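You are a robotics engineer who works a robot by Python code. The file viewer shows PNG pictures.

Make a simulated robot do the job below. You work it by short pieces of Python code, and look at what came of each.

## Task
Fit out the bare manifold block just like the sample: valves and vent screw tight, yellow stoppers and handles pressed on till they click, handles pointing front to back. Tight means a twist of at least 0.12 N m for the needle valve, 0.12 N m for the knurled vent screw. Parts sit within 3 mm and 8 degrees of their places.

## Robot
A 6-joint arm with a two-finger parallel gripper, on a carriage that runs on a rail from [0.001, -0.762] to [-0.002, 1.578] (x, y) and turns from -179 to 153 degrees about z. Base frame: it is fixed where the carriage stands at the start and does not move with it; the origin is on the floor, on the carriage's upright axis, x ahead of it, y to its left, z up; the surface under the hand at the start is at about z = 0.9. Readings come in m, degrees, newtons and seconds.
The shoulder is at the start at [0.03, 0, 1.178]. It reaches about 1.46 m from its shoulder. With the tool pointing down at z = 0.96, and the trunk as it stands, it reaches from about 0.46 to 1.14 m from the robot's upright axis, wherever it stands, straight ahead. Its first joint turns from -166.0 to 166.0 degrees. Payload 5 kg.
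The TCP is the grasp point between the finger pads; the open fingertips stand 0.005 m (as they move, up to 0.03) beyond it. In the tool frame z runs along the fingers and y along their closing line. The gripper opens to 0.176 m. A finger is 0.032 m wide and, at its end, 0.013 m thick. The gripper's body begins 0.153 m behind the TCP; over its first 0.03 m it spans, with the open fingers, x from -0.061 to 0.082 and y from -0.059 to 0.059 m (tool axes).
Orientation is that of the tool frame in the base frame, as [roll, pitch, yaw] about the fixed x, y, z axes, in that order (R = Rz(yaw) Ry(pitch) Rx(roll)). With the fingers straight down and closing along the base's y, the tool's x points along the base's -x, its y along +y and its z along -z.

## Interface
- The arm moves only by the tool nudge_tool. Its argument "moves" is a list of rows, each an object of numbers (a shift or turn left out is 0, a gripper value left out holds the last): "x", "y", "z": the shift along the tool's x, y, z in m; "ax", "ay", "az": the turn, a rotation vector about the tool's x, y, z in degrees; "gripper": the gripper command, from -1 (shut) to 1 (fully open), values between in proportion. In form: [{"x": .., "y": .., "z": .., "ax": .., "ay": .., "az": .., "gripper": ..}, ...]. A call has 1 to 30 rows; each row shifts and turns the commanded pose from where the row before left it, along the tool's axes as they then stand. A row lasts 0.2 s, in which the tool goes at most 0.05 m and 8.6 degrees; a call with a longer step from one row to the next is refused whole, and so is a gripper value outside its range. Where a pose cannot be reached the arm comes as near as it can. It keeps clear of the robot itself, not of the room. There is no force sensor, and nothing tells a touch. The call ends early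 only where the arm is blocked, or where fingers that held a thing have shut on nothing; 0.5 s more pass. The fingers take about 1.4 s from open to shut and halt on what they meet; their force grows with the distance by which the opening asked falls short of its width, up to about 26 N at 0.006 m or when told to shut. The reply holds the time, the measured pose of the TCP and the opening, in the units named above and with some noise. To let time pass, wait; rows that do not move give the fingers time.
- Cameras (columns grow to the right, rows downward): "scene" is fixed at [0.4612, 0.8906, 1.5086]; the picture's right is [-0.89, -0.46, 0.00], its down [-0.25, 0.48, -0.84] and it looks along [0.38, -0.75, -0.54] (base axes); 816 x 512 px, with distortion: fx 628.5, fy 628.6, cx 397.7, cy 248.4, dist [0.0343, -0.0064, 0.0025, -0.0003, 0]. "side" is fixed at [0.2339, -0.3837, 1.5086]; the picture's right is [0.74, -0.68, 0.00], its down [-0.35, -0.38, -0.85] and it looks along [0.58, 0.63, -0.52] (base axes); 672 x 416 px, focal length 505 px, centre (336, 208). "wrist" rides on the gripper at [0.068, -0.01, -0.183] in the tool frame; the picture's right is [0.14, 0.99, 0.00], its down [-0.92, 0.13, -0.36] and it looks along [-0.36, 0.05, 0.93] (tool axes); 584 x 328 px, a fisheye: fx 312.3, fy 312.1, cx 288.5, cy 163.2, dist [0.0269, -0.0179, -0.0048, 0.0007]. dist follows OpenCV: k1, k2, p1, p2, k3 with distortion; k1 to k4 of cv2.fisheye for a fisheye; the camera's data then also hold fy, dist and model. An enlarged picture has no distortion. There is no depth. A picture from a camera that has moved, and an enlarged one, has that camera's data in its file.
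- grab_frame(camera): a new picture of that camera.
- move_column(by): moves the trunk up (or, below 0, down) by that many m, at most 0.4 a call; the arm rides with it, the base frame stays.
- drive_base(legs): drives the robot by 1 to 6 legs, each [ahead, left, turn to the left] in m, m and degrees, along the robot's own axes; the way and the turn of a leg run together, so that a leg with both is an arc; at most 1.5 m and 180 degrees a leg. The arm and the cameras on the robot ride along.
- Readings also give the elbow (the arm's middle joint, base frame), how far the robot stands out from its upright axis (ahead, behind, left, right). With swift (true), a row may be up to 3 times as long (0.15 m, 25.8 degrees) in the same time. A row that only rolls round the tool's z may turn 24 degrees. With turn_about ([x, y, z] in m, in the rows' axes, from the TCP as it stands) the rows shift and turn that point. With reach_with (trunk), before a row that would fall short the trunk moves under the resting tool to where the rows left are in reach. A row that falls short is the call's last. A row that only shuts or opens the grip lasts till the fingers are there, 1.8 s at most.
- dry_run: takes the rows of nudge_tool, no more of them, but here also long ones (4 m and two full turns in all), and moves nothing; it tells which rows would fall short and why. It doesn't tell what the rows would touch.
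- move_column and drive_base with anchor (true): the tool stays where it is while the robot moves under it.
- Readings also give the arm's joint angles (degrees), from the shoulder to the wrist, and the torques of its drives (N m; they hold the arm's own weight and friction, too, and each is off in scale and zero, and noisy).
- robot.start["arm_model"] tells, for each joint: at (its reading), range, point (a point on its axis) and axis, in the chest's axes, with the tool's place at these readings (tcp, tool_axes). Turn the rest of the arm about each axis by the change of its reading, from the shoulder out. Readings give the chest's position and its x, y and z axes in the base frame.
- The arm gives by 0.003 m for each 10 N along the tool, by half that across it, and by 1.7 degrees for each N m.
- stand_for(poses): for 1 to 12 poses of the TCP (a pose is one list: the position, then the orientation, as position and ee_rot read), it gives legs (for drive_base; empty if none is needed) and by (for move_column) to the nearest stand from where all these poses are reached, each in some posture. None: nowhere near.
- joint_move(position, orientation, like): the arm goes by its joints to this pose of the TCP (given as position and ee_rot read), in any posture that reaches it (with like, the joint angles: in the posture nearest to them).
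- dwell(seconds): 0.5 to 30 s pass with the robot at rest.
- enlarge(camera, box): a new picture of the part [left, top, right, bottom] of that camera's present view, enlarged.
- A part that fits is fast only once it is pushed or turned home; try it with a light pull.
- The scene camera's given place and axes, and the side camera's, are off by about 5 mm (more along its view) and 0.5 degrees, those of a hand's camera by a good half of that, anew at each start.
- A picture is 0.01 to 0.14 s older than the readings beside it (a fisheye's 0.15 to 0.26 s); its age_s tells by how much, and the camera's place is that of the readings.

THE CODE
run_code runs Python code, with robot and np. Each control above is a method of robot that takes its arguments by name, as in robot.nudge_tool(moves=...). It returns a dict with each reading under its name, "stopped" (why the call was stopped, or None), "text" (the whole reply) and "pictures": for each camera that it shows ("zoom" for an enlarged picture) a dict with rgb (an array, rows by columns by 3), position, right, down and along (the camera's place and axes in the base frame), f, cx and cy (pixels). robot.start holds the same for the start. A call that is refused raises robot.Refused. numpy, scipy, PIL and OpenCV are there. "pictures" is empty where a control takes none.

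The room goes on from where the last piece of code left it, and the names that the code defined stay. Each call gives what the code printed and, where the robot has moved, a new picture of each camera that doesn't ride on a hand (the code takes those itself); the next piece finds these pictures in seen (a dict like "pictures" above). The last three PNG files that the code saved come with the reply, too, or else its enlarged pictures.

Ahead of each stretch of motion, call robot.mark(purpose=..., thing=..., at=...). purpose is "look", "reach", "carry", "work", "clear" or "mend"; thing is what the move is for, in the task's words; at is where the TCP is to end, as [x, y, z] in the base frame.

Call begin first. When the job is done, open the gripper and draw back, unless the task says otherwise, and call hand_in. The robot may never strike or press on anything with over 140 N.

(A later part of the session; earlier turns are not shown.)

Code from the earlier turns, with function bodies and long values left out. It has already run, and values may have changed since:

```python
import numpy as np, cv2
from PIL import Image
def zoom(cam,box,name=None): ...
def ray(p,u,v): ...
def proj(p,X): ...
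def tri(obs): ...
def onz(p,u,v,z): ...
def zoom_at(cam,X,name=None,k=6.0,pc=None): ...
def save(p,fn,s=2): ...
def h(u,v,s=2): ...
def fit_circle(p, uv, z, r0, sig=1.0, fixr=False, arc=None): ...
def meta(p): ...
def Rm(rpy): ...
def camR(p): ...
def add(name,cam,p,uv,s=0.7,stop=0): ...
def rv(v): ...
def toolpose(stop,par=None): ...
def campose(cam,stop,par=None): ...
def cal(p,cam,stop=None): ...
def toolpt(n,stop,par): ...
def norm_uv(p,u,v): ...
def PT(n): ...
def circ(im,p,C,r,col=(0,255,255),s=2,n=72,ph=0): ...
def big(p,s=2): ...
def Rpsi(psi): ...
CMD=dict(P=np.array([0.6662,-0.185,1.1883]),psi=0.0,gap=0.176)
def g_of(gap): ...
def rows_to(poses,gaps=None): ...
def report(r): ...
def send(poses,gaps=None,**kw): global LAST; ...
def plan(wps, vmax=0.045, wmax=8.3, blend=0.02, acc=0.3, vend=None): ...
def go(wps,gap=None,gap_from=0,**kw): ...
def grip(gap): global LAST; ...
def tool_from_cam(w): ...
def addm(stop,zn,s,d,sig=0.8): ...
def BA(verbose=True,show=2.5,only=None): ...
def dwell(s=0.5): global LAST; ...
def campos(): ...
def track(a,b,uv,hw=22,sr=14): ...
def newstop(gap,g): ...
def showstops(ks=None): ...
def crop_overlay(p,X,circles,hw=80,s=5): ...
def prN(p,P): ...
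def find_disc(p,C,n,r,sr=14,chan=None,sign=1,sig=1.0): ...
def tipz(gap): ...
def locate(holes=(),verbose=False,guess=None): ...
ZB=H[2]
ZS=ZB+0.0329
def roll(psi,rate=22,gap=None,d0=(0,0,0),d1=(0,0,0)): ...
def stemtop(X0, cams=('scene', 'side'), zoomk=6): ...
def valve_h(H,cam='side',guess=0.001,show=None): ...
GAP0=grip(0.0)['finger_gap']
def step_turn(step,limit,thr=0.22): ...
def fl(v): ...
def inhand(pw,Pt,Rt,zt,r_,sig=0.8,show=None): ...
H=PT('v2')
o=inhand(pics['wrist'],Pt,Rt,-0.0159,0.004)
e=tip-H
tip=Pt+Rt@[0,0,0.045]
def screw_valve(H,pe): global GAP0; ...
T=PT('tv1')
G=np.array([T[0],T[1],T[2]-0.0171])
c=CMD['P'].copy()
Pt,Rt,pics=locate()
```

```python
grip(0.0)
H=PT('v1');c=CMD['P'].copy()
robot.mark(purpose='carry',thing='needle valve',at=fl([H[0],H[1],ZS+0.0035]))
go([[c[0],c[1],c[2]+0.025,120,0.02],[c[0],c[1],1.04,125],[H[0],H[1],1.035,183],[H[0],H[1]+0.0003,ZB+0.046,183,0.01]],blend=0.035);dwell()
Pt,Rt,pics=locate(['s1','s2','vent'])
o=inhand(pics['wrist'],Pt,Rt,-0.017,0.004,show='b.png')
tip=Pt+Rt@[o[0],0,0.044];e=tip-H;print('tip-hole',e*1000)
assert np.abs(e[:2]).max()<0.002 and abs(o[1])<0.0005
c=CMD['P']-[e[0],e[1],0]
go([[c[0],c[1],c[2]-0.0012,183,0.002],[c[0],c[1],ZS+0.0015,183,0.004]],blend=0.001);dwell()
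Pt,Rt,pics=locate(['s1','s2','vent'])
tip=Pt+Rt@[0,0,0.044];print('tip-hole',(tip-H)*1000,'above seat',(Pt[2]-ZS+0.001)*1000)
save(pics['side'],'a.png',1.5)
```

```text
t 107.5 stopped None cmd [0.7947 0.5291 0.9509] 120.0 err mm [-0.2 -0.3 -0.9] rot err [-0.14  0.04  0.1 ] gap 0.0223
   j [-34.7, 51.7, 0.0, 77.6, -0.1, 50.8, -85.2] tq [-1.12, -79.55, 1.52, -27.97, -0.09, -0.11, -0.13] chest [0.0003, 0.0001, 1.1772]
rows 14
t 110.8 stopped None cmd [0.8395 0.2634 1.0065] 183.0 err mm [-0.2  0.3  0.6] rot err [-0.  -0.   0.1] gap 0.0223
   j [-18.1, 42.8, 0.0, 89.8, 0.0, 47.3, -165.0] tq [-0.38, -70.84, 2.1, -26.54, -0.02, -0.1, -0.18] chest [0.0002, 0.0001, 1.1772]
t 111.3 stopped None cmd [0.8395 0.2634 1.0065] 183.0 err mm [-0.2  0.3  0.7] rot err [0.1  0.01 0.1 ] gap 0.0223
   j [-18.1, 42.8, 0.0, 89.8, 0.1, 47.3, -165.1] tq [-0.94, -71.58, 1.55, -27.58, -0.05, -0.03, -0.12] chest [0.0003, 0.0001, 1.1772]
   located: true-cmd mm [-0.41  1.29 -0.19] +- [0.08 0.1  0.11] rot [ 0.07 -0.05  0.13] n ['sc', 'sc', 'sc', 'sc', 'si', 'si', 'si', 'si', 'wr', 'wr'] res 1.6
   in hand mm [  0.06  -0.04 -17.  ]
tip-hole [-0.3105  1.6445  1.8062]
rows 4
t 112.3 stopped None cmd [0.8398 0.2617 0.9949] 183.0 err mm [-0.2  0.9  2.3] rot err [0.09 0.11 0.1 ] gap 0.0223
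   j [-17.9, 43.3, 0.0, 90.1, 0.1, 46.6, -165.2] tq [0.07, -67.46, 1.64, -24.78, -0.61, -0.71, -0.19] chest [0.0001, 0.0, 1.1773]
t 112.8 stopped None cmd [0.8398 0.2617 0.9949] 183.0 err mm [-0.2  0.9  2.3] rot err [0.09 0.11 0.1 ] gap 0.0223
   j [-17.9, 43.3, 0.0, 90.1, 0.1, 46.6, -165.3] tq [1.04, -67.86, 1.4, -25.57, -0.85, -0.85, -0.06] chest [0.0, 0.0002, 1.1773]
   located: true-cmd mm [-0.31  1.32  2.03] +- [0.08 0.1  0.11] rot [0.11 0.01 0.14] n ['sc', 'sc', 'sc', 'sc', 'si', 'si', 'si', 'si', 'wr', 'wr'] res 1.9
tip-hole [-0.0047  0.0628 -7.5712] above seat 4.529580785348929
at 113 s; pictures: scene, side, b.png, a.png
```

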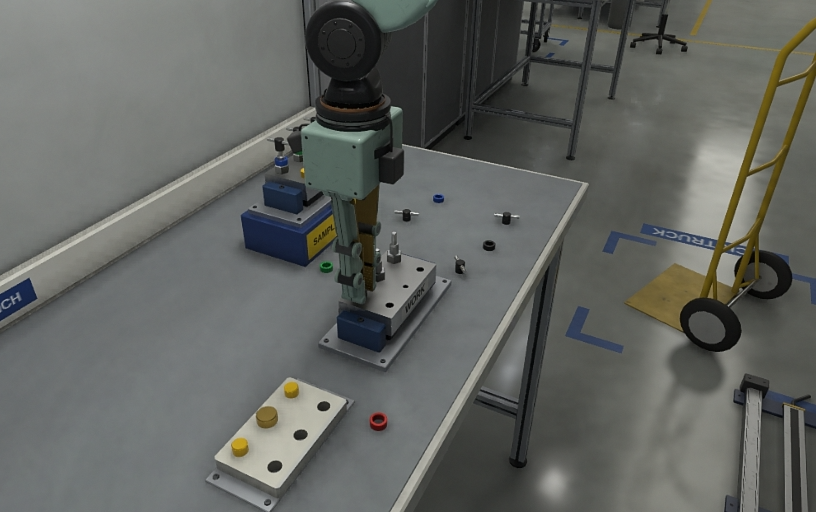

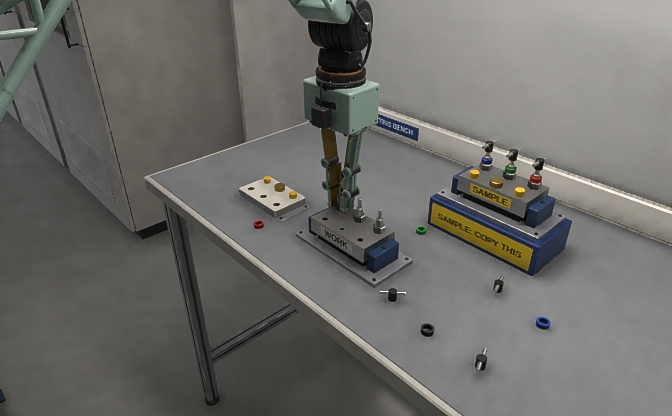

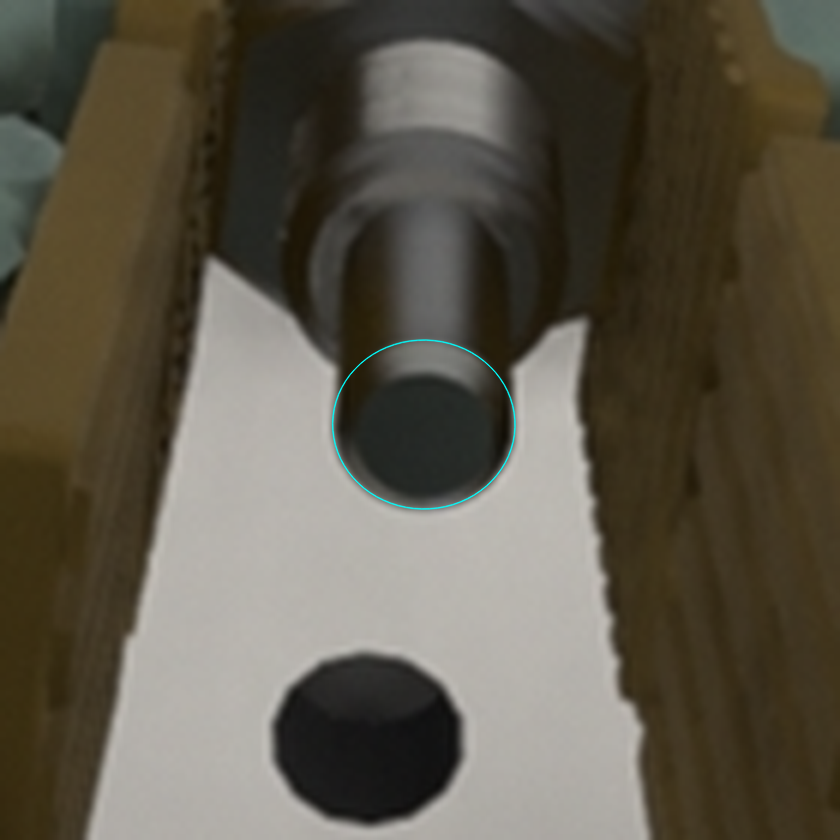

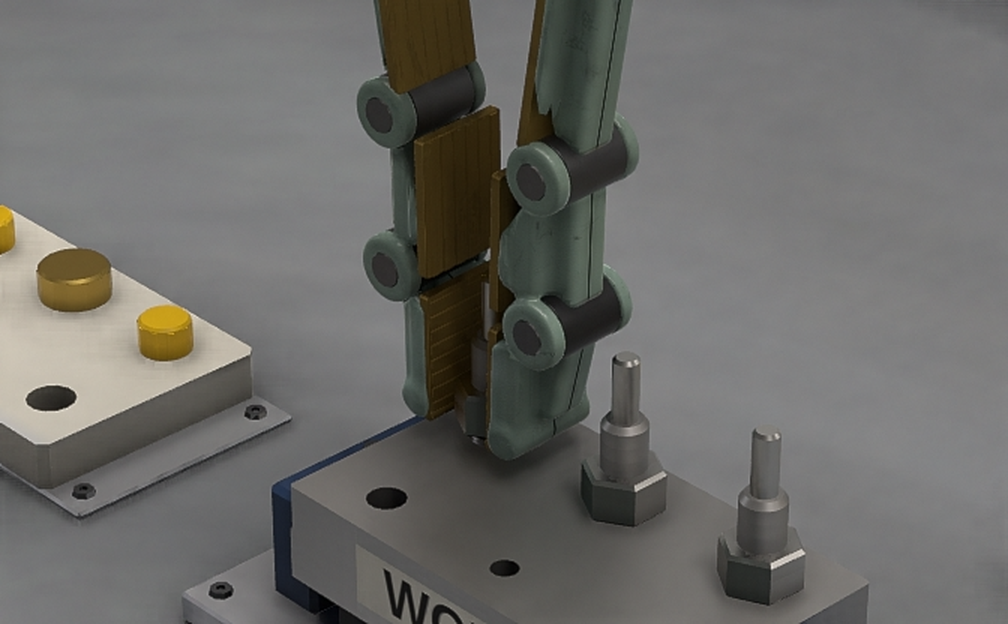

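```python
def screw_valve(H,pe,d0=(0,0,0)):
    global GAP0
    robot.mark(purpose='work',thing='needle valve',at=fl([H[0],H[1],ZS]))
    done=CMD['psi']-pe
    roll(pe,d0=d0,d1=(0,0,-0.0002));z=valve_h(H,guess=0.0031)
    assert 0.0026<z<0.0036
    for i in range(2):
        grip(0.030);roll(pe+300,d0=(0,0,ZS+z-CMD['P'][2]));g=grip(0.0)['finger_gap'];assert g<0.0228
        roll(pe,d0=(0,0,-0.0007),d1=(0,0,-0.0005));done+=300
        z=valve_h(H,guess=z-0.00125)
    grip(0.030);roll(pe+300,d0=(0,0,ZS+z-CMD['P'][2]));GAP0=grip(0.0)['finger_gap']
    left=1090-done;print('left',left,'by height',z/0.0015*360)
    c=CMD['P'].copy();p0=CMD['psi'];steps=[]
    rest=left-6-(12+8+5+3);n=int(np.ceil(rest/20));steps=[6]+[rest/n]*n+[12,8,5,3]
    send([np.r_[c-[0,0,0.0005],p0-a] for a in np.cumsum(steps)]);dwell()
screw_valve(H,-147,d0=(0,0.0006,0))
Pt,Rt,pics=locate(['s1','s2','vent'])
save(pics['side'],'a.png',1.5);save(pics['wrist'],'b.png',1.5)
```

```text
t 117.3 stopped None cmd [0.8398 0.2623 0.9947] -147.0 err mm [-0.2  0.4  1.8] rot err [0.03 0.14 0.1 ] gap 0.0223
   j [-18.0, 43.4, 0.0, 90.0, 0.1, 46.6, 164.8] tq [-0.82, -68.89, 1.63, -25.5, -0.14, -0.31, -0.33] chest [0.0002, 0.0001, 1.1772]
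   stem top above seated height mm 3.1 side err px 0.04
t 118.2 stopped None cmd [0.8398 0.2623 0.9947] -147.0 err mm [-0.2  0.4  0.2] rot err [0.03 0.14 0.1 ] gap 0.0301
   j [-18.0, 43.5, 0.0, 90.1, 0.1, 46.4, 164.8] tq [-0.68, -72.21, 1.92, -26.35, -0.09, -0.11, -0.19] chest [0.0003, 0.0001, 1.1772]
t 122.5 stopped None cmd [0.8398 0.2623 0.9965] 153.0 err mm [-0.2 -0.4 -0.4] rot err [ 0.09 -0.05  0.1 ] gap 0.0301
   j [-17.9, 43.3, 0.0, 90.1, 0.0, 46.4, -135.2] tq [-0.76, -71.8, 1.83, -26.65, -0.17, -0.02, -0.05] chest [0.0003, 0.0001, 1.1772]
t 123.3 stopped None cmd [0.8398 0.2623 0.9965] 153.0 err mm [-0.2 -0.3 -0.3] rot err [ 0.04 -0.13  0.2 ] gap 0.0218
   j [-17.9, 43.3, 0.0, 90.1, 0.0, 46.4, -135.3] tq [-0.33, -71.0, 2.2, -26.43, -0.34, 0.17, -0.1] chest [0.0003, 0.0001, 1.1772]
t 127.3 stopped None cmd [0.8398 0.2623 0.9953] -147.0 err mm [ 0.4 -0.2 -1. ] rot err [ 0.33 -0.14  0.  ] gap 0.0218
   j [-17.9, 43.4, 0.0, 90.3, 0.3, 46.2, 164.7] tq [1.77, -70.97, 1.96, -23.84, -0.64, 0.81, -0.24] chest [0.0004, 0.0003, 1.1773]
   stem top above seated height mm 1.85 side err px 0.14
t 128.1 stopped None cmd [0.8398 0.2623 0.9953] -147.0 err mm [ 0.1  0.1 -0.1] rot err [ 0.06  0.28 -0.  ] gap 0.03
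   j [-17.8, 43.5, 0.0, 89.9, 0.2, 46.8, 164.8] tq [-1.06, -70.73, 1.63, -26.77, -0.11, 0.03, -0.17] chest [0.0003, 0.0, 1.1772]
t 132.1 stopped None cmd [0.8398 0.2623 0.9953] 153.0 err mm [ 0.2  0.1 -0.3] rot err [-0.04  0.13  0.2 ] gap 0.03
   j [-18.0, 43.5, 0.0, 89.9, 0.0, 46.8, -135.2] tq [-0.84, -71.22, 1.65, -25.86, 0.0, -0.06, 0.02] chest [0.0003, 0.0001, 1.1772]
t 132.9 stopped None cmd [0.8398 0.2623 0.9953] 153.0 err mm [ 0.2  0.4 -0.3] rot err [-0.13  0.18  0.2 ] gap 0.022
   j [-18.0, 43.6, 0.0, 89.9, -0.1, 46.8, -135.2] tq [-0.63, -71.65, 1.74, -26.6, -0.31, 0.23, -0.09] chest [0.0003, 0.0002, 1.1772]
t 137.0 stopped None cmd [0.8398 0.2623 0.9941] -147.0 err mm [-1.   0.3 -0.4] rot err [ 0.17  0.11 -0.2 ] gap 0.022
   j [-18.0, 43.6, 0.0, 90.0, 0.1, 46.5, 165.1] tq [2.11, -71.27, 2.21, -28.04, -0.85, -0.27, -0.02] chest [0.0001, 0.0004, 1.1773]
   stem top above seated height mm 0.6 side err px 0.27
t 137.7 stopped None cmd [0.8398 0.2623 0.9941] -147.0 err mm [-0.5 -0.  -0.5] rot err [ 0.17  0.11 -0.2 ] gap 0.0299
   j [-17.9, 43.6, 0.0, 90.0, 0.2, 46.5, 165.0] tq [-0.99, -72.38, 1.78, -26.16, -0.14, -0.15, -0.12] chest [0.0003, 0.0001, 1.1772]
t 141.8 stopped None cmd [0.8398 0.2623 0.994 ] 153.0 err mm [ 0.   0.5 -0.7] rot err [ 0.09 -0.05  0.3 ] gap 0.0299
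   j [-17.9, 43.6, 0.0, 90.0, 0.0, 46.4, -135.4] tq [-0.77, -72.43, 2.2, -26.74, -0.11, 0.02, -0.19] chest [0.0004, 0.0002, 1.1772]
t 142.4 stopped None cmd [0.8398 0.2623 0.994 ] 153.0 err mm [-0.1  0.5 -0.5] rot err [ 0.09 -0.05  0.3 ] gap 0.022
   j [-17.9, 43.6, 0.0, 90.0, 0.0, 46.4, -135.4] tq [-0.52, -71.81, 2.02, -25.8, -0.1, 0.05, -0.13] chest [0.0003, 0.0001, 1.1772]
left 160.0 by height 144.00000000000006
t 145.1 stopped None cmd [0.8398 0.2623 0.9935] -7.0 err mm [-0.3 -0.5 -0.8] rot err [0.21 0.08 0.8 ] gap 0.0234
   j [-17.9, 43.6, 0.0, 90.1, 0.3, 46.3, 23.9] tq [0.54, -74.18, 1.98, -29.39, -0.18, -0.86, -0.15] chest [0.0004, 0.0002, 1.1772]
t 145.6 stopped None cmd [0.8398 0.2623 0.9935] -7.0 err mm [-0.3 -0.6 -0.8] rot err [ 0.1  -0.01  0.7 ] gap 0.0234
   j [-17.9, 43.5, 0.0, 90.2, 0.2, 46.2, 24.1] tq [-0.1, -73.45, 1.87, -28.24, 0.17, -0.15, 0.26] chest [0.0003, 0.0002, 1.1772]
   located: true-cmd mm [-0.03  0.68 -0.82] +- [0.07 0.09 0.11] rot [ 0.14 -0.14  0.71] n ['sc', 'sc', 'sc', 'sc', 'si', 'si', 'si', 'si', 'wr', 'wr'] res 1.1
at 146 s; pictures: scene, side, a.png, b.png
```

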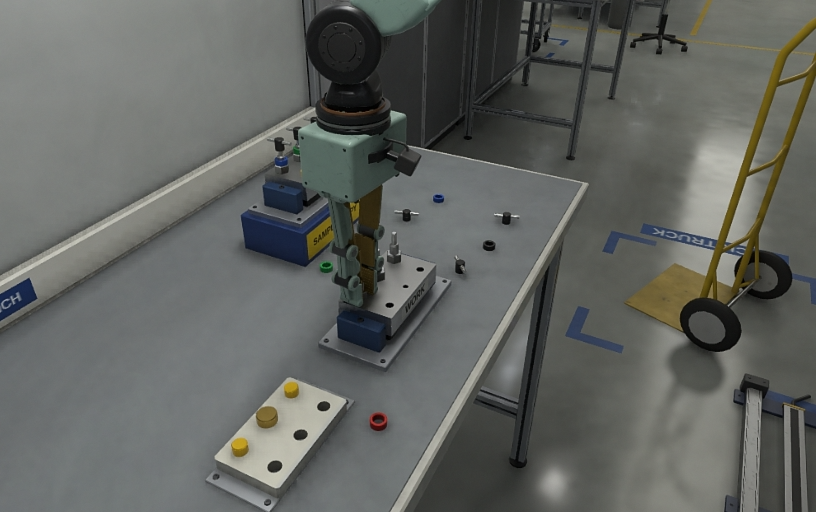

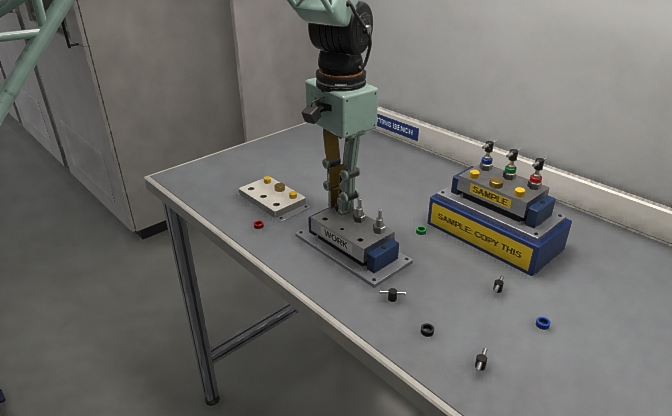

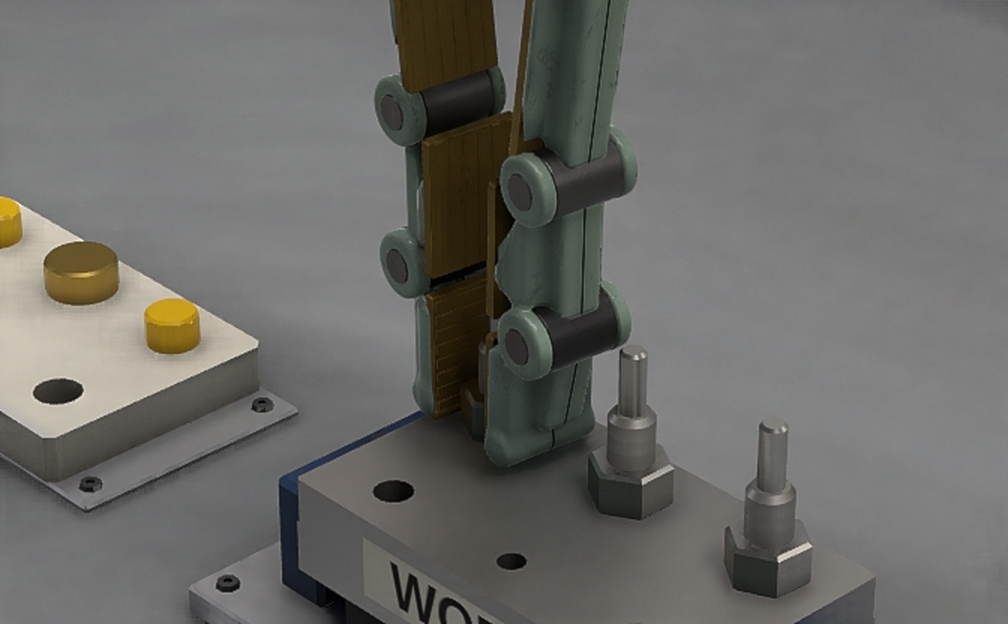

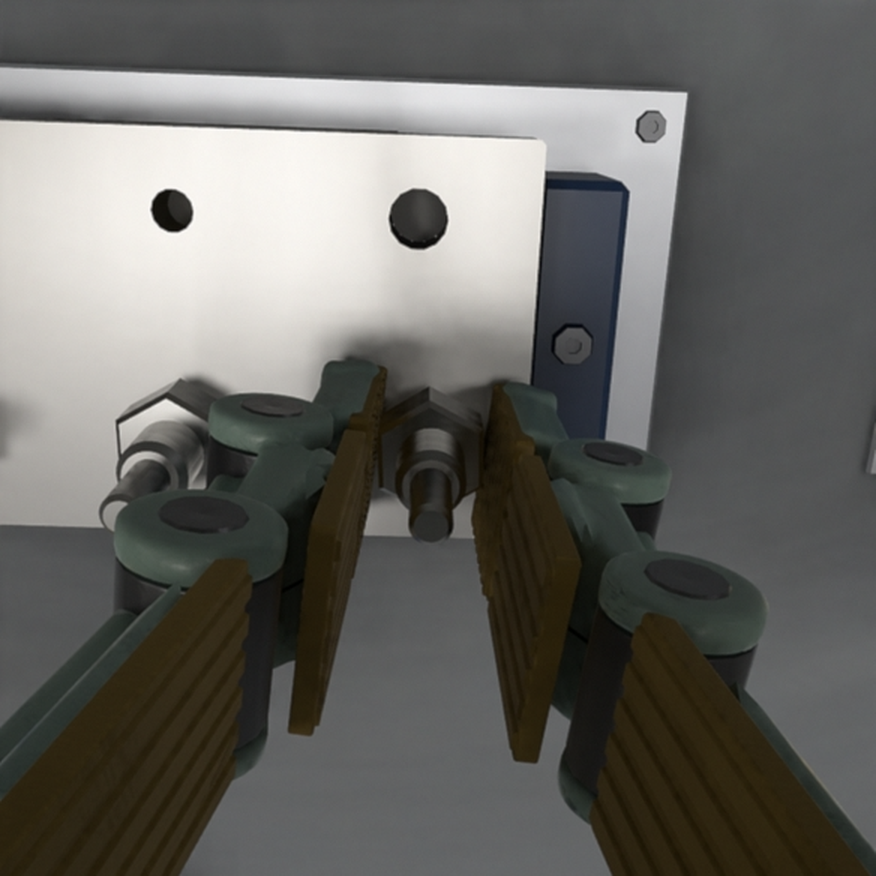

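```python
T=PT('tvent');G=np.array([T[0],T[1],T[2]+0.0204]);c=CMD['P'].copy();print(T)
robot.mark(purpose='clear',thing='needle valve',at=fl([c[0],c[1],1.055]))
grip(0.031)
robot.mark(purpose='reach',thing='knurled vent screw',at=fl(G))
go([[c[0],c[1],1.04,-5,0.025],[c[0],c[1],1.075,5],[G[0],G[1],1.02,55],[G[0]-0.0002,G[1]+0.0003,G[2],55,0.018]],blend=0.03,gap=0.038,gap_from=6);dwell()
Pt,Rt,pics=locate()
print('vent - tool',(T-Pt)*1000,Rt.T@(T-Pt)*1000)
o=inhand(pics['wrist'],Pt,Rt,(Pt-T)[2],0.0116,show='c.png')
valve_h(H,guess=0.0,show='a.png');save(pics['wrist'],'b.png',1.5)
```

```text
[0.843  0.4789 0.9307]
t 146.5 stopped None cmd [0.8398 0.2623 0.9935] -7.0 err mm [-0.1 -0.5 -0.6] rot err [ 0.2  -0.02  0.1 ] gap 0.0301
   j [-17.9, 43.5, 0.0, 90.1, 0.3, 46.3, 24.5] tq [-0.87, -71.38, 1.5, -26.86, -0.05, 0.04, -0.05] chest [0.0004, 0.0001, 1.1772]
rows 14
t 149.7 stopped None cmd [0.8428 0.4792 0.9511] 55.0 err mm [-0.  -0.5 -0.6] rot err [ 0.16 -0.11 -0.  ] gap 0.0377
   j [-30.5, 52.6, 0.0, 75.2, 0.1, 52.0, -24.6] tq [-0.96, -79.99, 1.73, -27.62, -0.04, -0.12, -0.12] chest [0.0002, 0.0001, 1.1773]
t 150.2 stopped None cmd [0.8428 0.4792 0.9511] 55.0 err mm [-0.  -0.5 -0.6] rot err [ 0.16 -0.11 -0.  ] gap 0.0377
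   j [-30.5, 52.6, 0.0, 75.3, 0.1, 52.0, -24.6] tq [-0.81, -80.38, 1.67, -27.68, -0.02, 0.07, -0.13] chest [0.0003, 0.0001, 1.1772]
   located: true-cmd mm [-1.3  -0.56  0.82] +- [1.45 2.06 1.25] rot [ 0.15 -0.12  0.  ] n ['si', 'si', 'si', 'si'] res 0.4
vent - tool [  1.496    0.2585 -21.2211] [-0.9988 -1.0735 21.2248]
   in hand mm [-0.08 -1.11 21.22]
   stem top above seated height mm 0.05 side err px 0.16
at 150 s; pictures: scene, side, c.png, a.png, b.png
```

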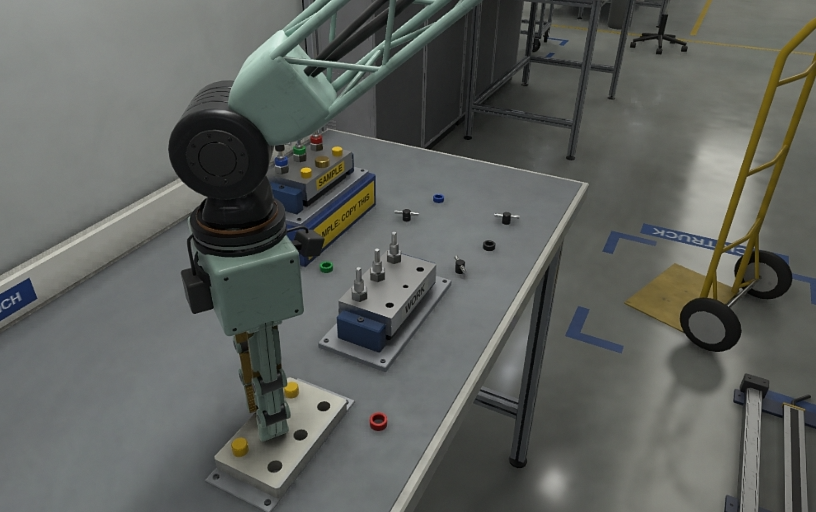

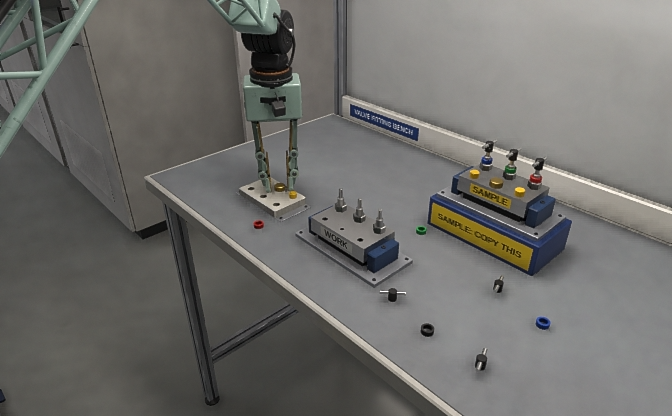

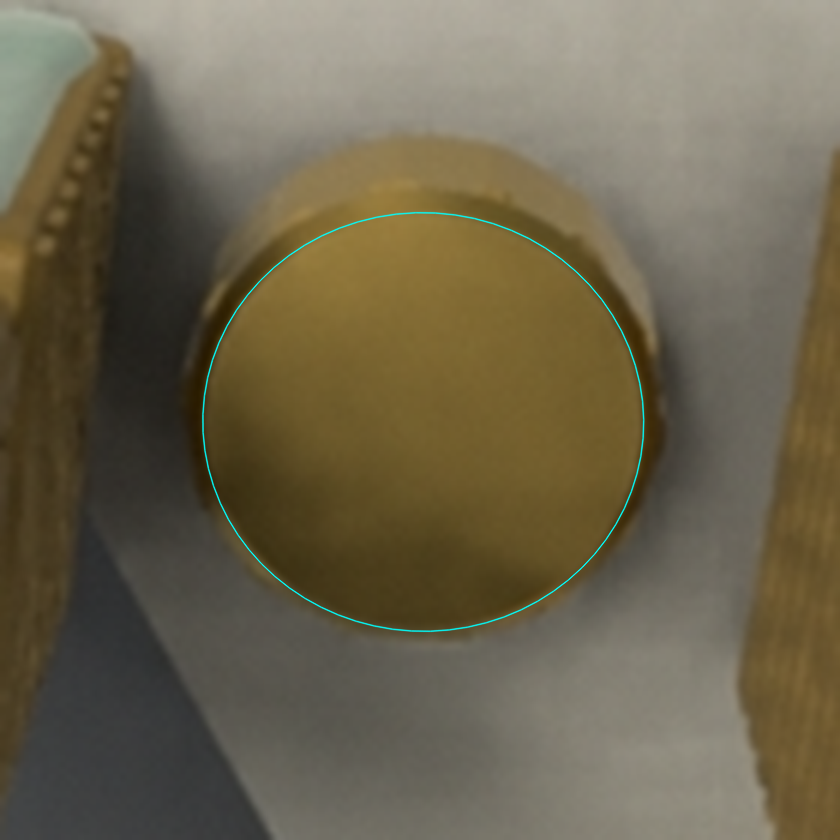

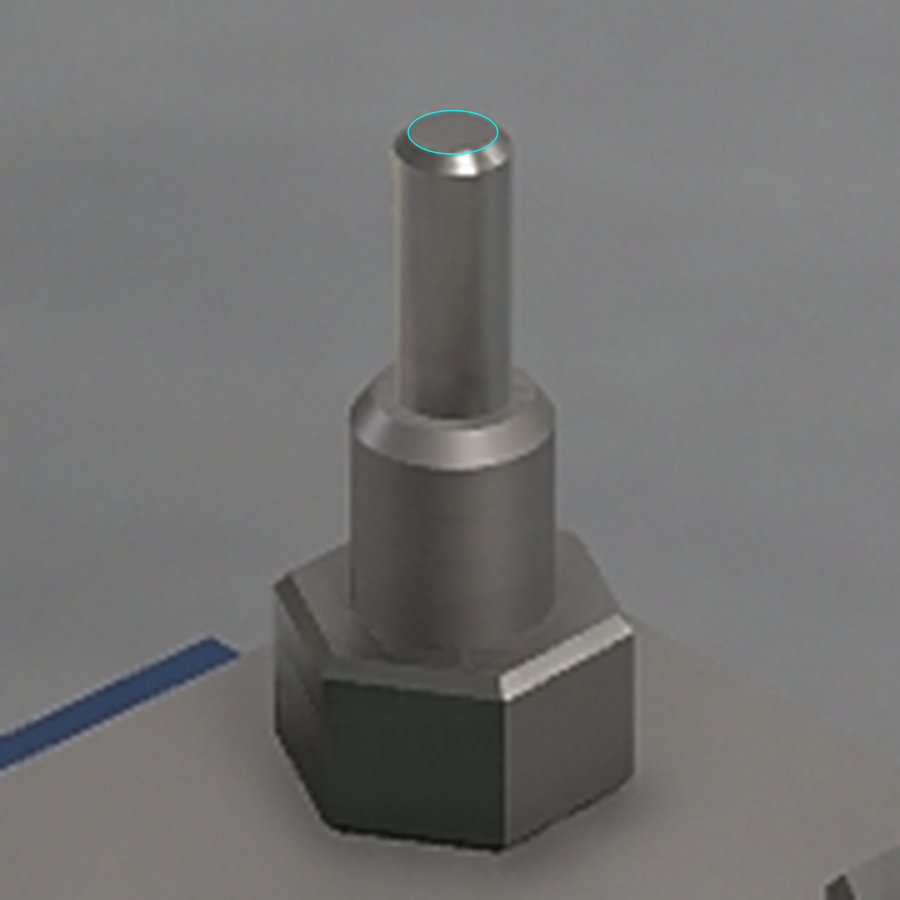

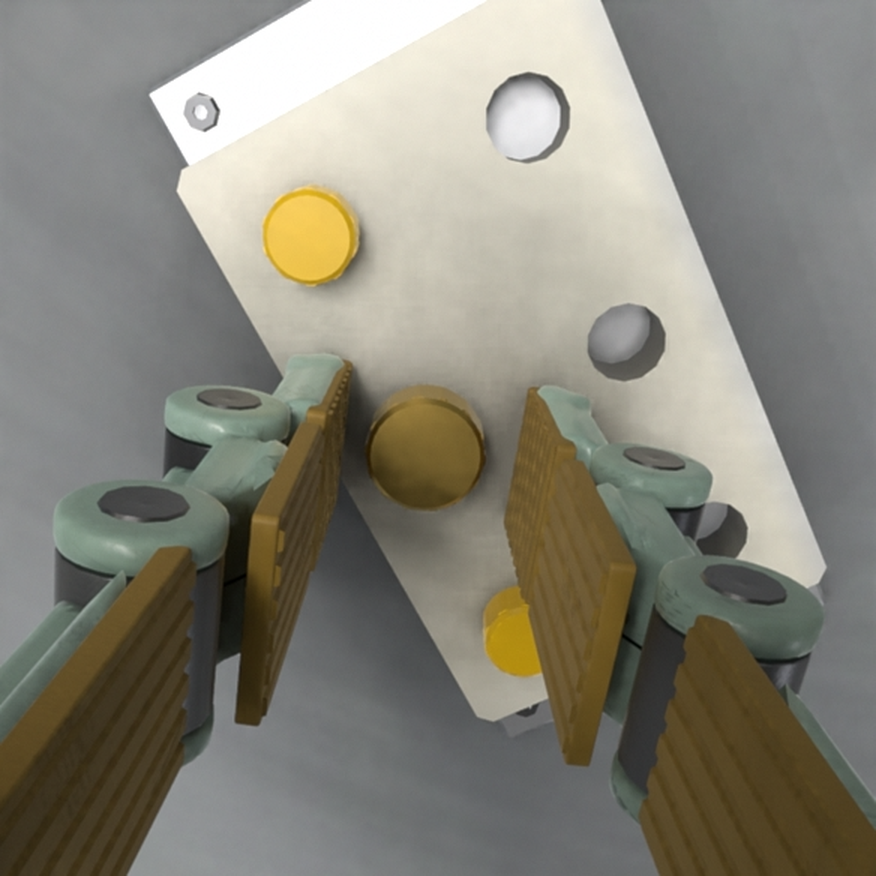

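```python
send([np.r_[CMD['P']+Rpsi(55)@[0,-0.001,0],55]],[0.031]);grip(0.0)
H=PT('vent');c=CMD['P'].copy();print(H)
robot.mark(purpose='carry',thing='knurled vent screw',at=fl([H[0],H[1],ZS+0.003]))
go([[c[0],c[1],c[2]+0.025,55,0.02],[c[0],c[1],1.06,55],[H[0],H[1],1.065,55],[H[0],H[1],1.03,55,0.025],[H[0],H[1],ZB+0.05,55,0.01]],blend=0.03);dwell()
Pt,Rt,pics=locate(['s1','s2'],True)
o=inhand(pics['wrist'],Pt,Rt,0.0208,0.0116,show='b.png')
tip=Pt+Rt@[o[0],0,0.0328+0.012];e=tip-H;print('tip-hole',e*1000)
p=cal(zoom_at('side',H+[0,0,0.03]),'side');save(p,'a.png',2);save(pics['wrist'],'c.png',1.5)
```

```text
t 150.7 stopped None cmd [0.8436 0.4787 0.9511] 55.0 err mm [ 0.5  0.  -0.6] rot err [ 0.16 -0.11 -0.  ] gap 0.0303
   j [-30.4, 52.7, 0.0, 75.1, 0.1, 52.1, -24.6] tq [-0.79, -80.23, 1.78, -28.62, 0.0, -0.04, -0.16] chest [0.0004, 0.0001, 1.1772]
t 151.3 stopped None cmd [0.8436 0.4787 0.9511] 55.0 err mm [ 0.4  0.  -0.6] rot err [ 0.22 -0.03  0.  ] gap 0.0249
   j [-30.4, 52.7, 0.0, 75.0, 0.2, 52.1, -24.7] tq [-1.13, -80.31, 2.17, -28.02, -0.2, -0.18, -0.13] chest [0.0003, 0.0001, 1.1772]
[0.7925 0.2091 0.9605]
rows 14
t 154.5 stopped None cmd [0.7925 0.2091 1.0105] 55.0 err mm [ 0.4  1.9 -0.9] rot err [ 0.06  0.08 -0.1 ] gap 0.0249
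   j [-15.4, 38.5, 0.0, 98.9, 0.0, 42.7, -39.6] tq [-0.84, -67.0, 1.86, -25.37, -0.02, -0.04, -0.16] chest [0.0003, 0.0001, 1.1772]
t 155.0 stopped None cmd [0.7925 0.2091 1.0105] 55.0 err mm [ 0.3  1.9 -0.7] rot err [ 0.06  0.08 -0.1 ] gap 0.0249
   j [-15.4, 38.5, 0.0, 99.0, 0.0, 42.6, -39.7] tq [-0.73, -66.0, 1.92, -25.62, -0.05, 0.03, -0.1] chest [0.0003, 0.0001, 1.1772]
scene A 1 [1.  3.1] 1.0
scene A -1 [1.  3.1] 1.0
scene B 1 [0.7 2.9] 1.0
scene B -1 [0.6 3.1] 1.0
side A 1 [-2.7  0.7] 0.9
side A -1 [-3.6  0.3] 0.92
side B 1 [-3.2  0.5] 1.0
side B -1 [-3.8  0.1] 0.92
wrist s1 [-8.8 -4. ] 0.28
wrist s2 [-2.9 -2.1] 1.0
   located: true-cmd mm [-0.73  1.04 -0.28] +- [0.09 0.09 0.09] rot [ 0.04  0.01 -0.02] n ['sc', 'sc', 'sc', 'sc', 'si', 'si', 'si', 'si', 'wr'] res 0.7
   in hand mm [-0.03 -0.07 20.8 ]
tip-hole [-0.7231  1.0949  4.9339]
at 155 s; pictures: scene, side, b.png, a.png, c.png
```

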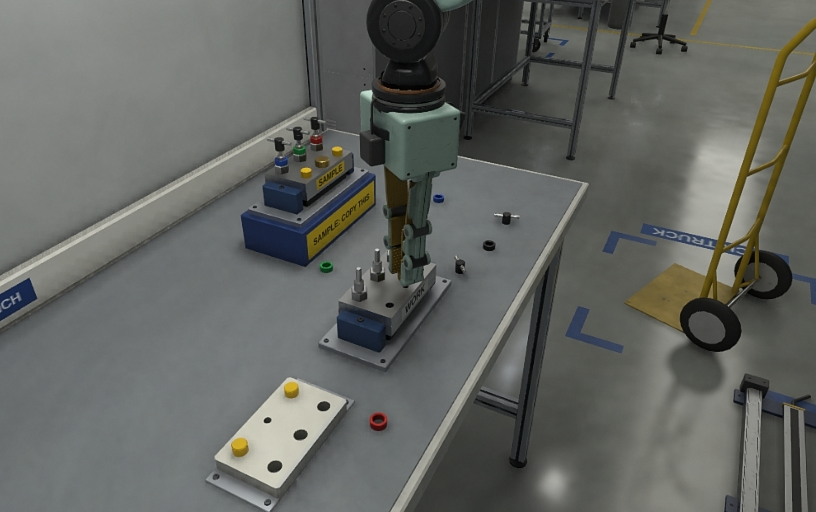

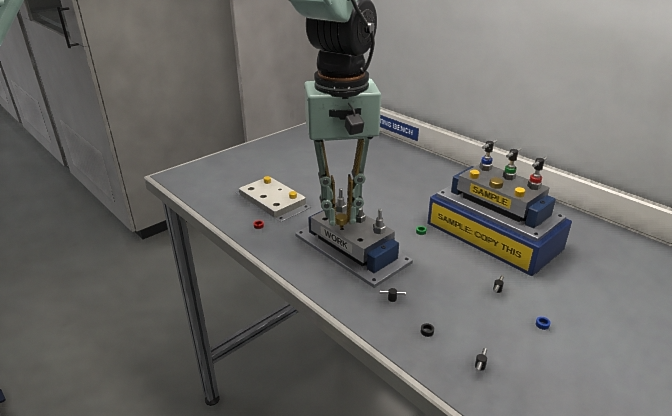

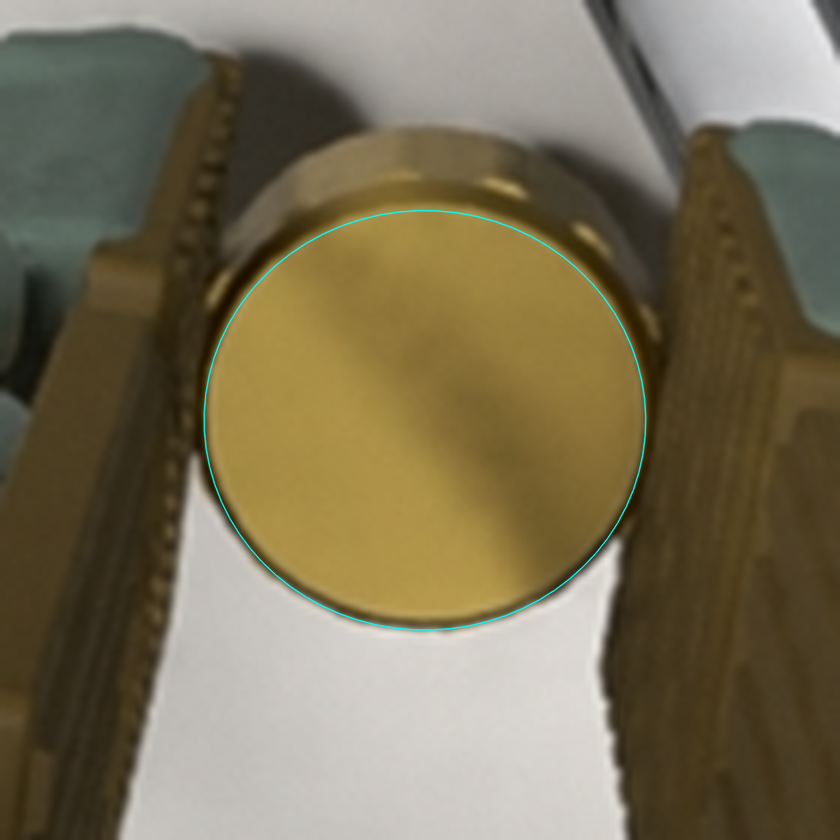

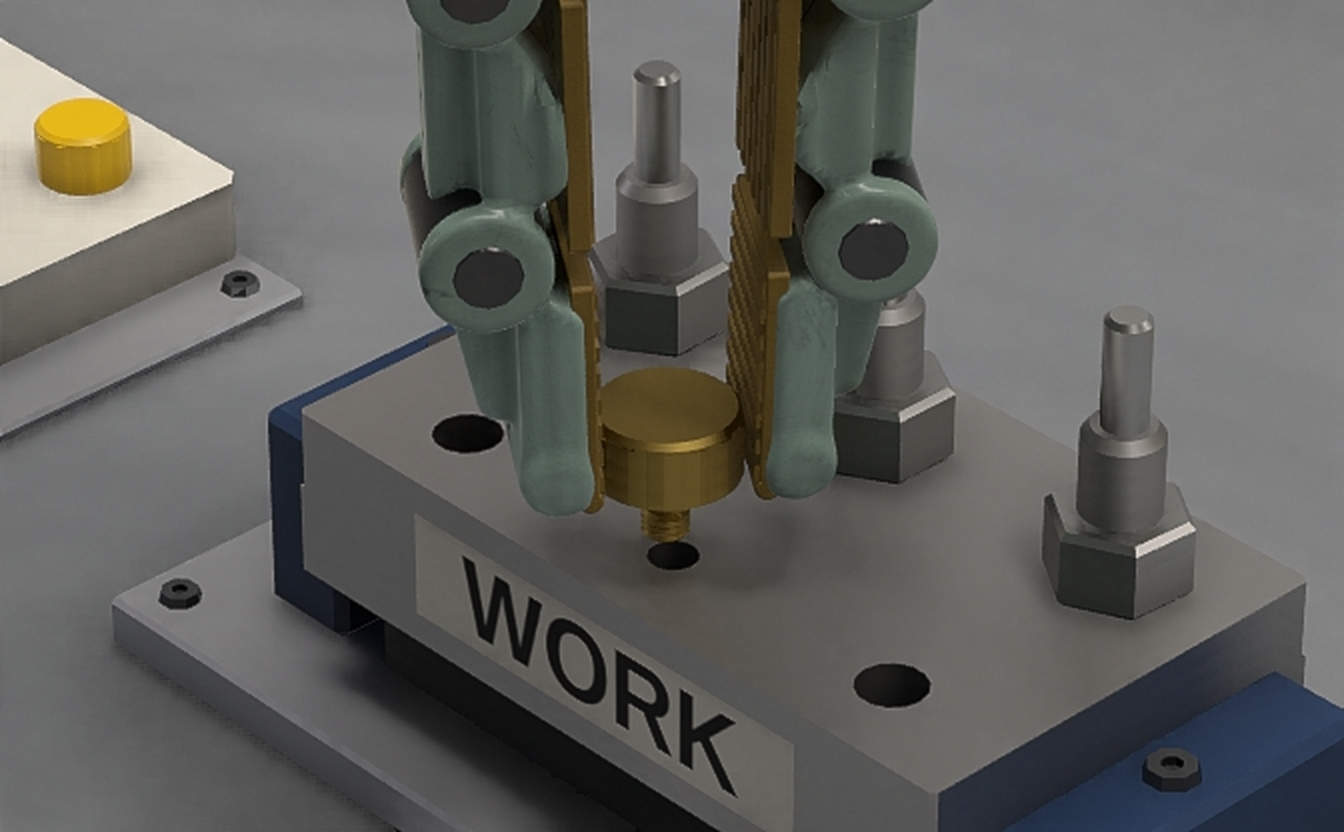

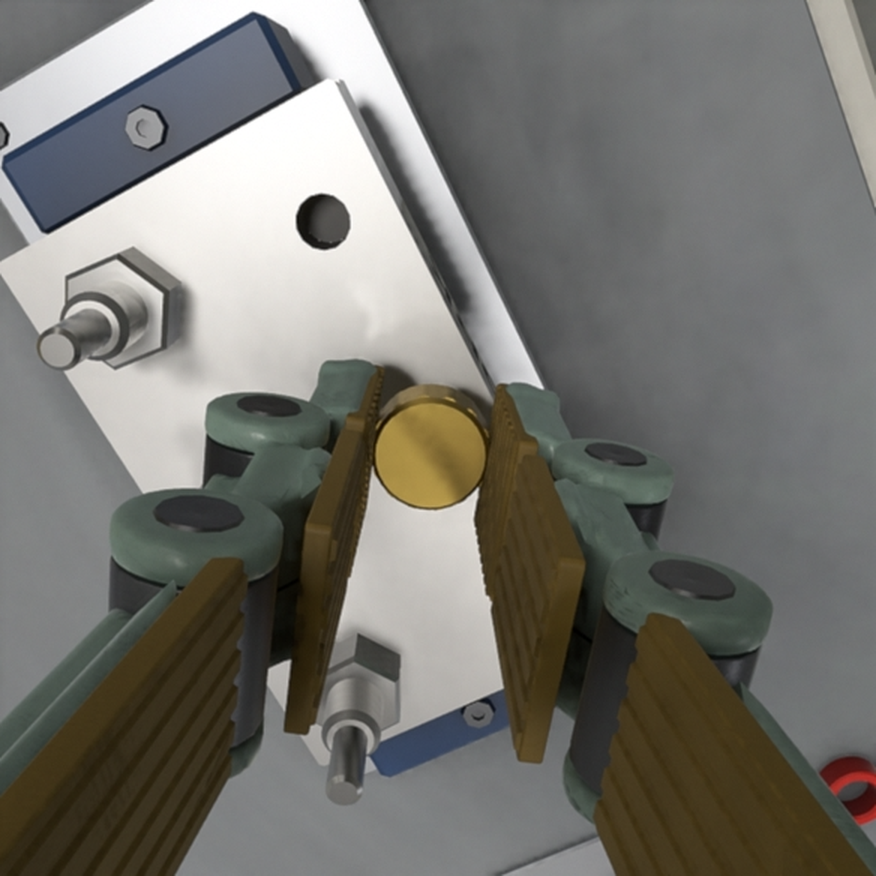

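```python
ZSV=ZB+0.0328
c=CMD['P']-0.8*np.array([e[0],e[1],0])
go([[c[0],c[1],c[2]-0.002,55,0.002],[c[0],c[1],c[2]-0.005,55,0.002],[c[0],c[1],ZSV+0.002,55,0.004]],blend=0.001);dwell()
Pt,Rt,pics=locate(['s1','s2'])
tip=Pt+Rt@[0,0,0.0448];print('tip-hole',(tip-H)*1000,'above seat',(Pt[2]-ZSV)*1000)
o=inhand(pics['wrist'],Pt,Rt,0.0208,0.0116)
p=cal(zoom_at('side',H+[0,0,0.03]),'side');save(p,'a.png',2)
```

```text
rows 6
t 156.4 stopped None cmd [0.7931 0.2082 0.9953] 55.0 err mm [-0.   0.1  1.8] rot err [ 0.06  0.08 -0.1 ] gap 0.0249
   j [-15.3, 39.3, 0.0, 99.2, 0.1, 41.6, -39.8] tq [-0.14, -60.73, 2.11, -22.39, -0.54, -0.51, -0.08] chest [0.0, 0.0, 1.1773]
t 156.9 stopped None cmd [0.7931 0.2082 0.9953] 55.0 err mm [-0.   0.1  1.8] rot err [ 0.06  0.08 -0.1 ] gap 0.0249
   j [-15.3, 39.3, 0.0, 99.2, 0.1, 41.6, -39.8] tq [-0.19, -62.56, 2.18, -23.67, -0.34, -0.55, -0.17] chest [0.0, 0.0001, 1.1773]
   located: true-cmd mm [-0.32  1.22  1.89] +- [0.09 0.09 0.1 ] rot [ 0.05  0.03 -0.03] n ['sc', 'sc', 'sc', 'sc', 'si', 'si', 'si', 'si', 'wr'] res 1.1
tip-hole [ 0.2386  0.3813 -8.0957] above seat 3.891305430005154
   in hand mm [-0.   -0.08 20.8 ]
at 157 s; pictures: scene, side, a.png
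```

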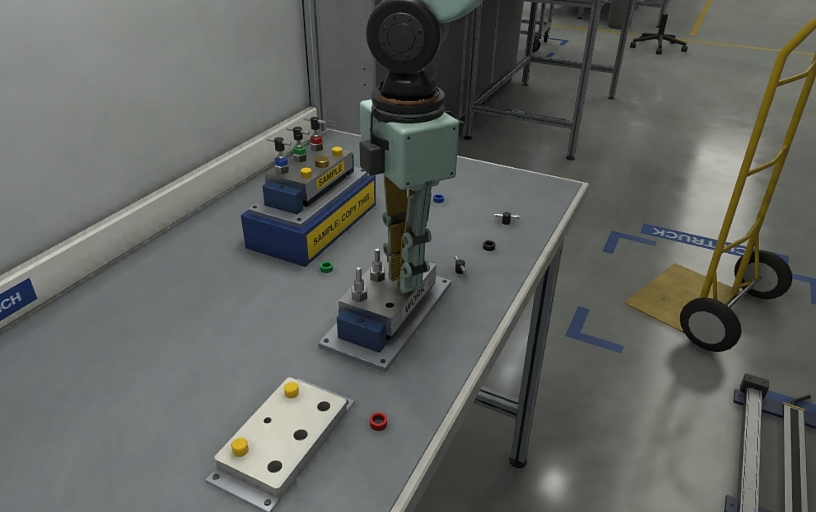

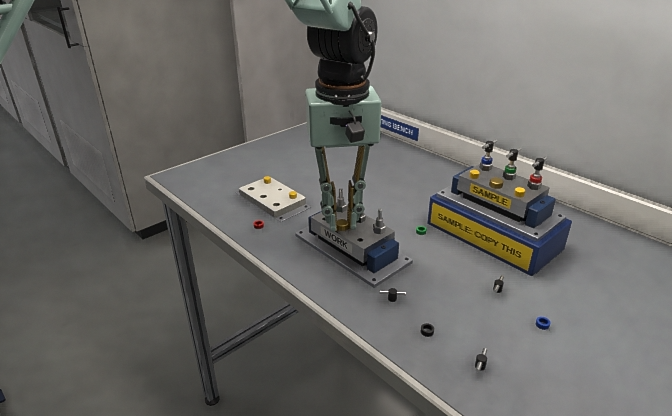

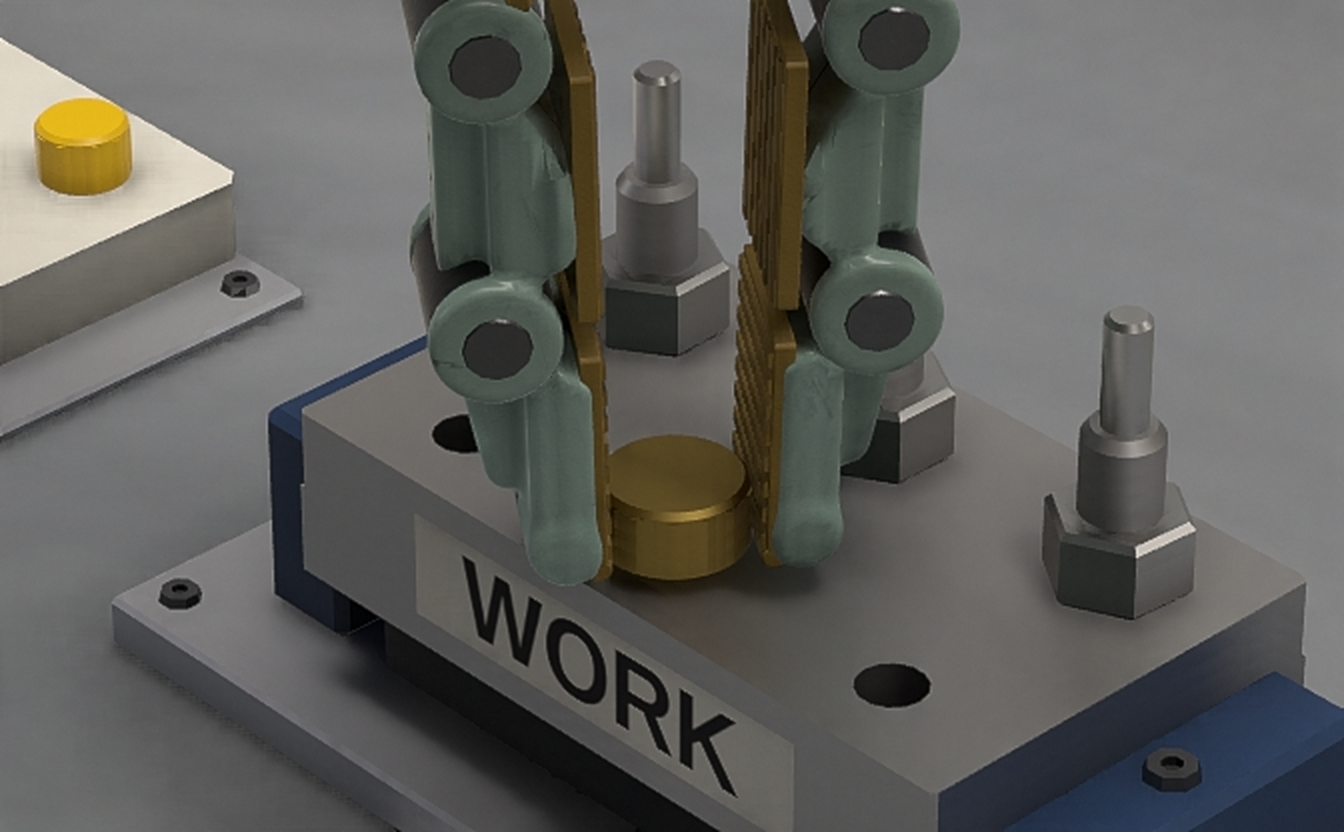

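```python
def top_h(H,h0,r_,cam='side',guess=0.001,show=None):
    p=cal(zoom_at(cam,H+[0,0,h0/2+0.01]),cam)
    C,rr,px=fit_circle(p,proj(p,H+[0,0,h0+guess]),H[2]+h0+guess,r_,sig=0.6,fixr=True)
    zs=np.linspace(-0.004,0.012,321);e=[np.linalg.norm(proj(p,H+[0,0,h0+z])-px) for z in zs];z=zs[np.argmin(e)]
    print('   top above seated height mm',round(z*1000,2),'side err px',round(min(e),2))
    if show: Image.fromarray(crop_overlay(p,H+[0,0,h0*0.7],[(H+[0,0,h0+z],r_)],90,5)).save(show)
    return z
z=top_h(H,0.012,0.0115,guess=0.0038)
robot.mark(purpose='work',thing='knurled vent screw',at=fl([H[0],H[1],ZSV]))
roll(-57,d0=(-0.0002,0,0))
Pt,Rt,pics=locate(['s1','s2']);print('above seat',(Pt[2]-ZSV)*1000);save(pics['scene'],'b.png',1.5)
grip(0.0305);roll(57,d0=(0,0,ZSV+0.0032-CMD['P'][2]));grip(0.0)
z=top_h(H,0.012,0.0115,guess=0.0034,show='a.png')
```

```text
top above seated height mm 3.65 side err px 0.2
t 159.0 stopped None cmd [0.7929 0.2082 0.9953] -57.0 err mm [-0.5  0.3  0.6] rot err [-0.   0.   0.1] gap 0.0249
   j [-15.3, 39.3, 0.0, 99.2, 0.1, 41.5, 72.1] tq [-1.03, -64.19, 1.57, -26.66, 0.08, -1.35, -0.27] chest [0.0, 0.0, 1.1772]
   located: true-cmd mm [-0.46  0.66  1.73] +- [0.13 0.16 0.21] rot [-0.03  0.14  0.16] n ['sc', 'sc', 'sc', 'sc', 'wr'] res 1.3
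above seat 3.7293000315268277
t 159.8 stopped None cmd [0.7929 0.2082 0.9953] -57.0 err mm [-1.  -0.2  0.9] rot err [ 0.17  0.11 -0.1 ] gap 0.0308
   j [-15.3, 39.4, 0.0, 99.3, 0.1, 41.4, 72.1] tq [-0.9, -66.32, 1.6, -23.71, -0.07, -0.12, -0.13] chest [0.0003, 0.0001, 1.1772]
t 161.8 stopped None cmd [0.7929 0.2082 0.9965] 57.0 err mm [1.3 0.9 0.5] rot err [0.05 0.08 0.2 ] gap 0.0308
   j [-15.3, 39.4, 0.0, 99.2, 0.0, 41.6, -41.9] tq [-0.9, -66.4, 1.75, -24.04, -0.1, -0.09, -0.16] chest [0.0002, 0.0001, 1.1773]
t 162.4 stopped None cmd [0.7929 0.2082 0.9965] 57.0 err mm [0.8 1.3 0.2] rot err [-0.06  0.28  0.2 ] gap 0.0251
   j [-15.3, 39.4, 0.0, 99.2, 0.1, 41.6, -41.9] tq [0.17, -66.72, 1.87, -26.93, -0.25, -0.57, -0.12] chest [0.0003, 0.0002, 1.1772]
   top above seated height mm 3.25 side err px 0.2
at 162 s; pictures: scene, side, b.png, a.png
```

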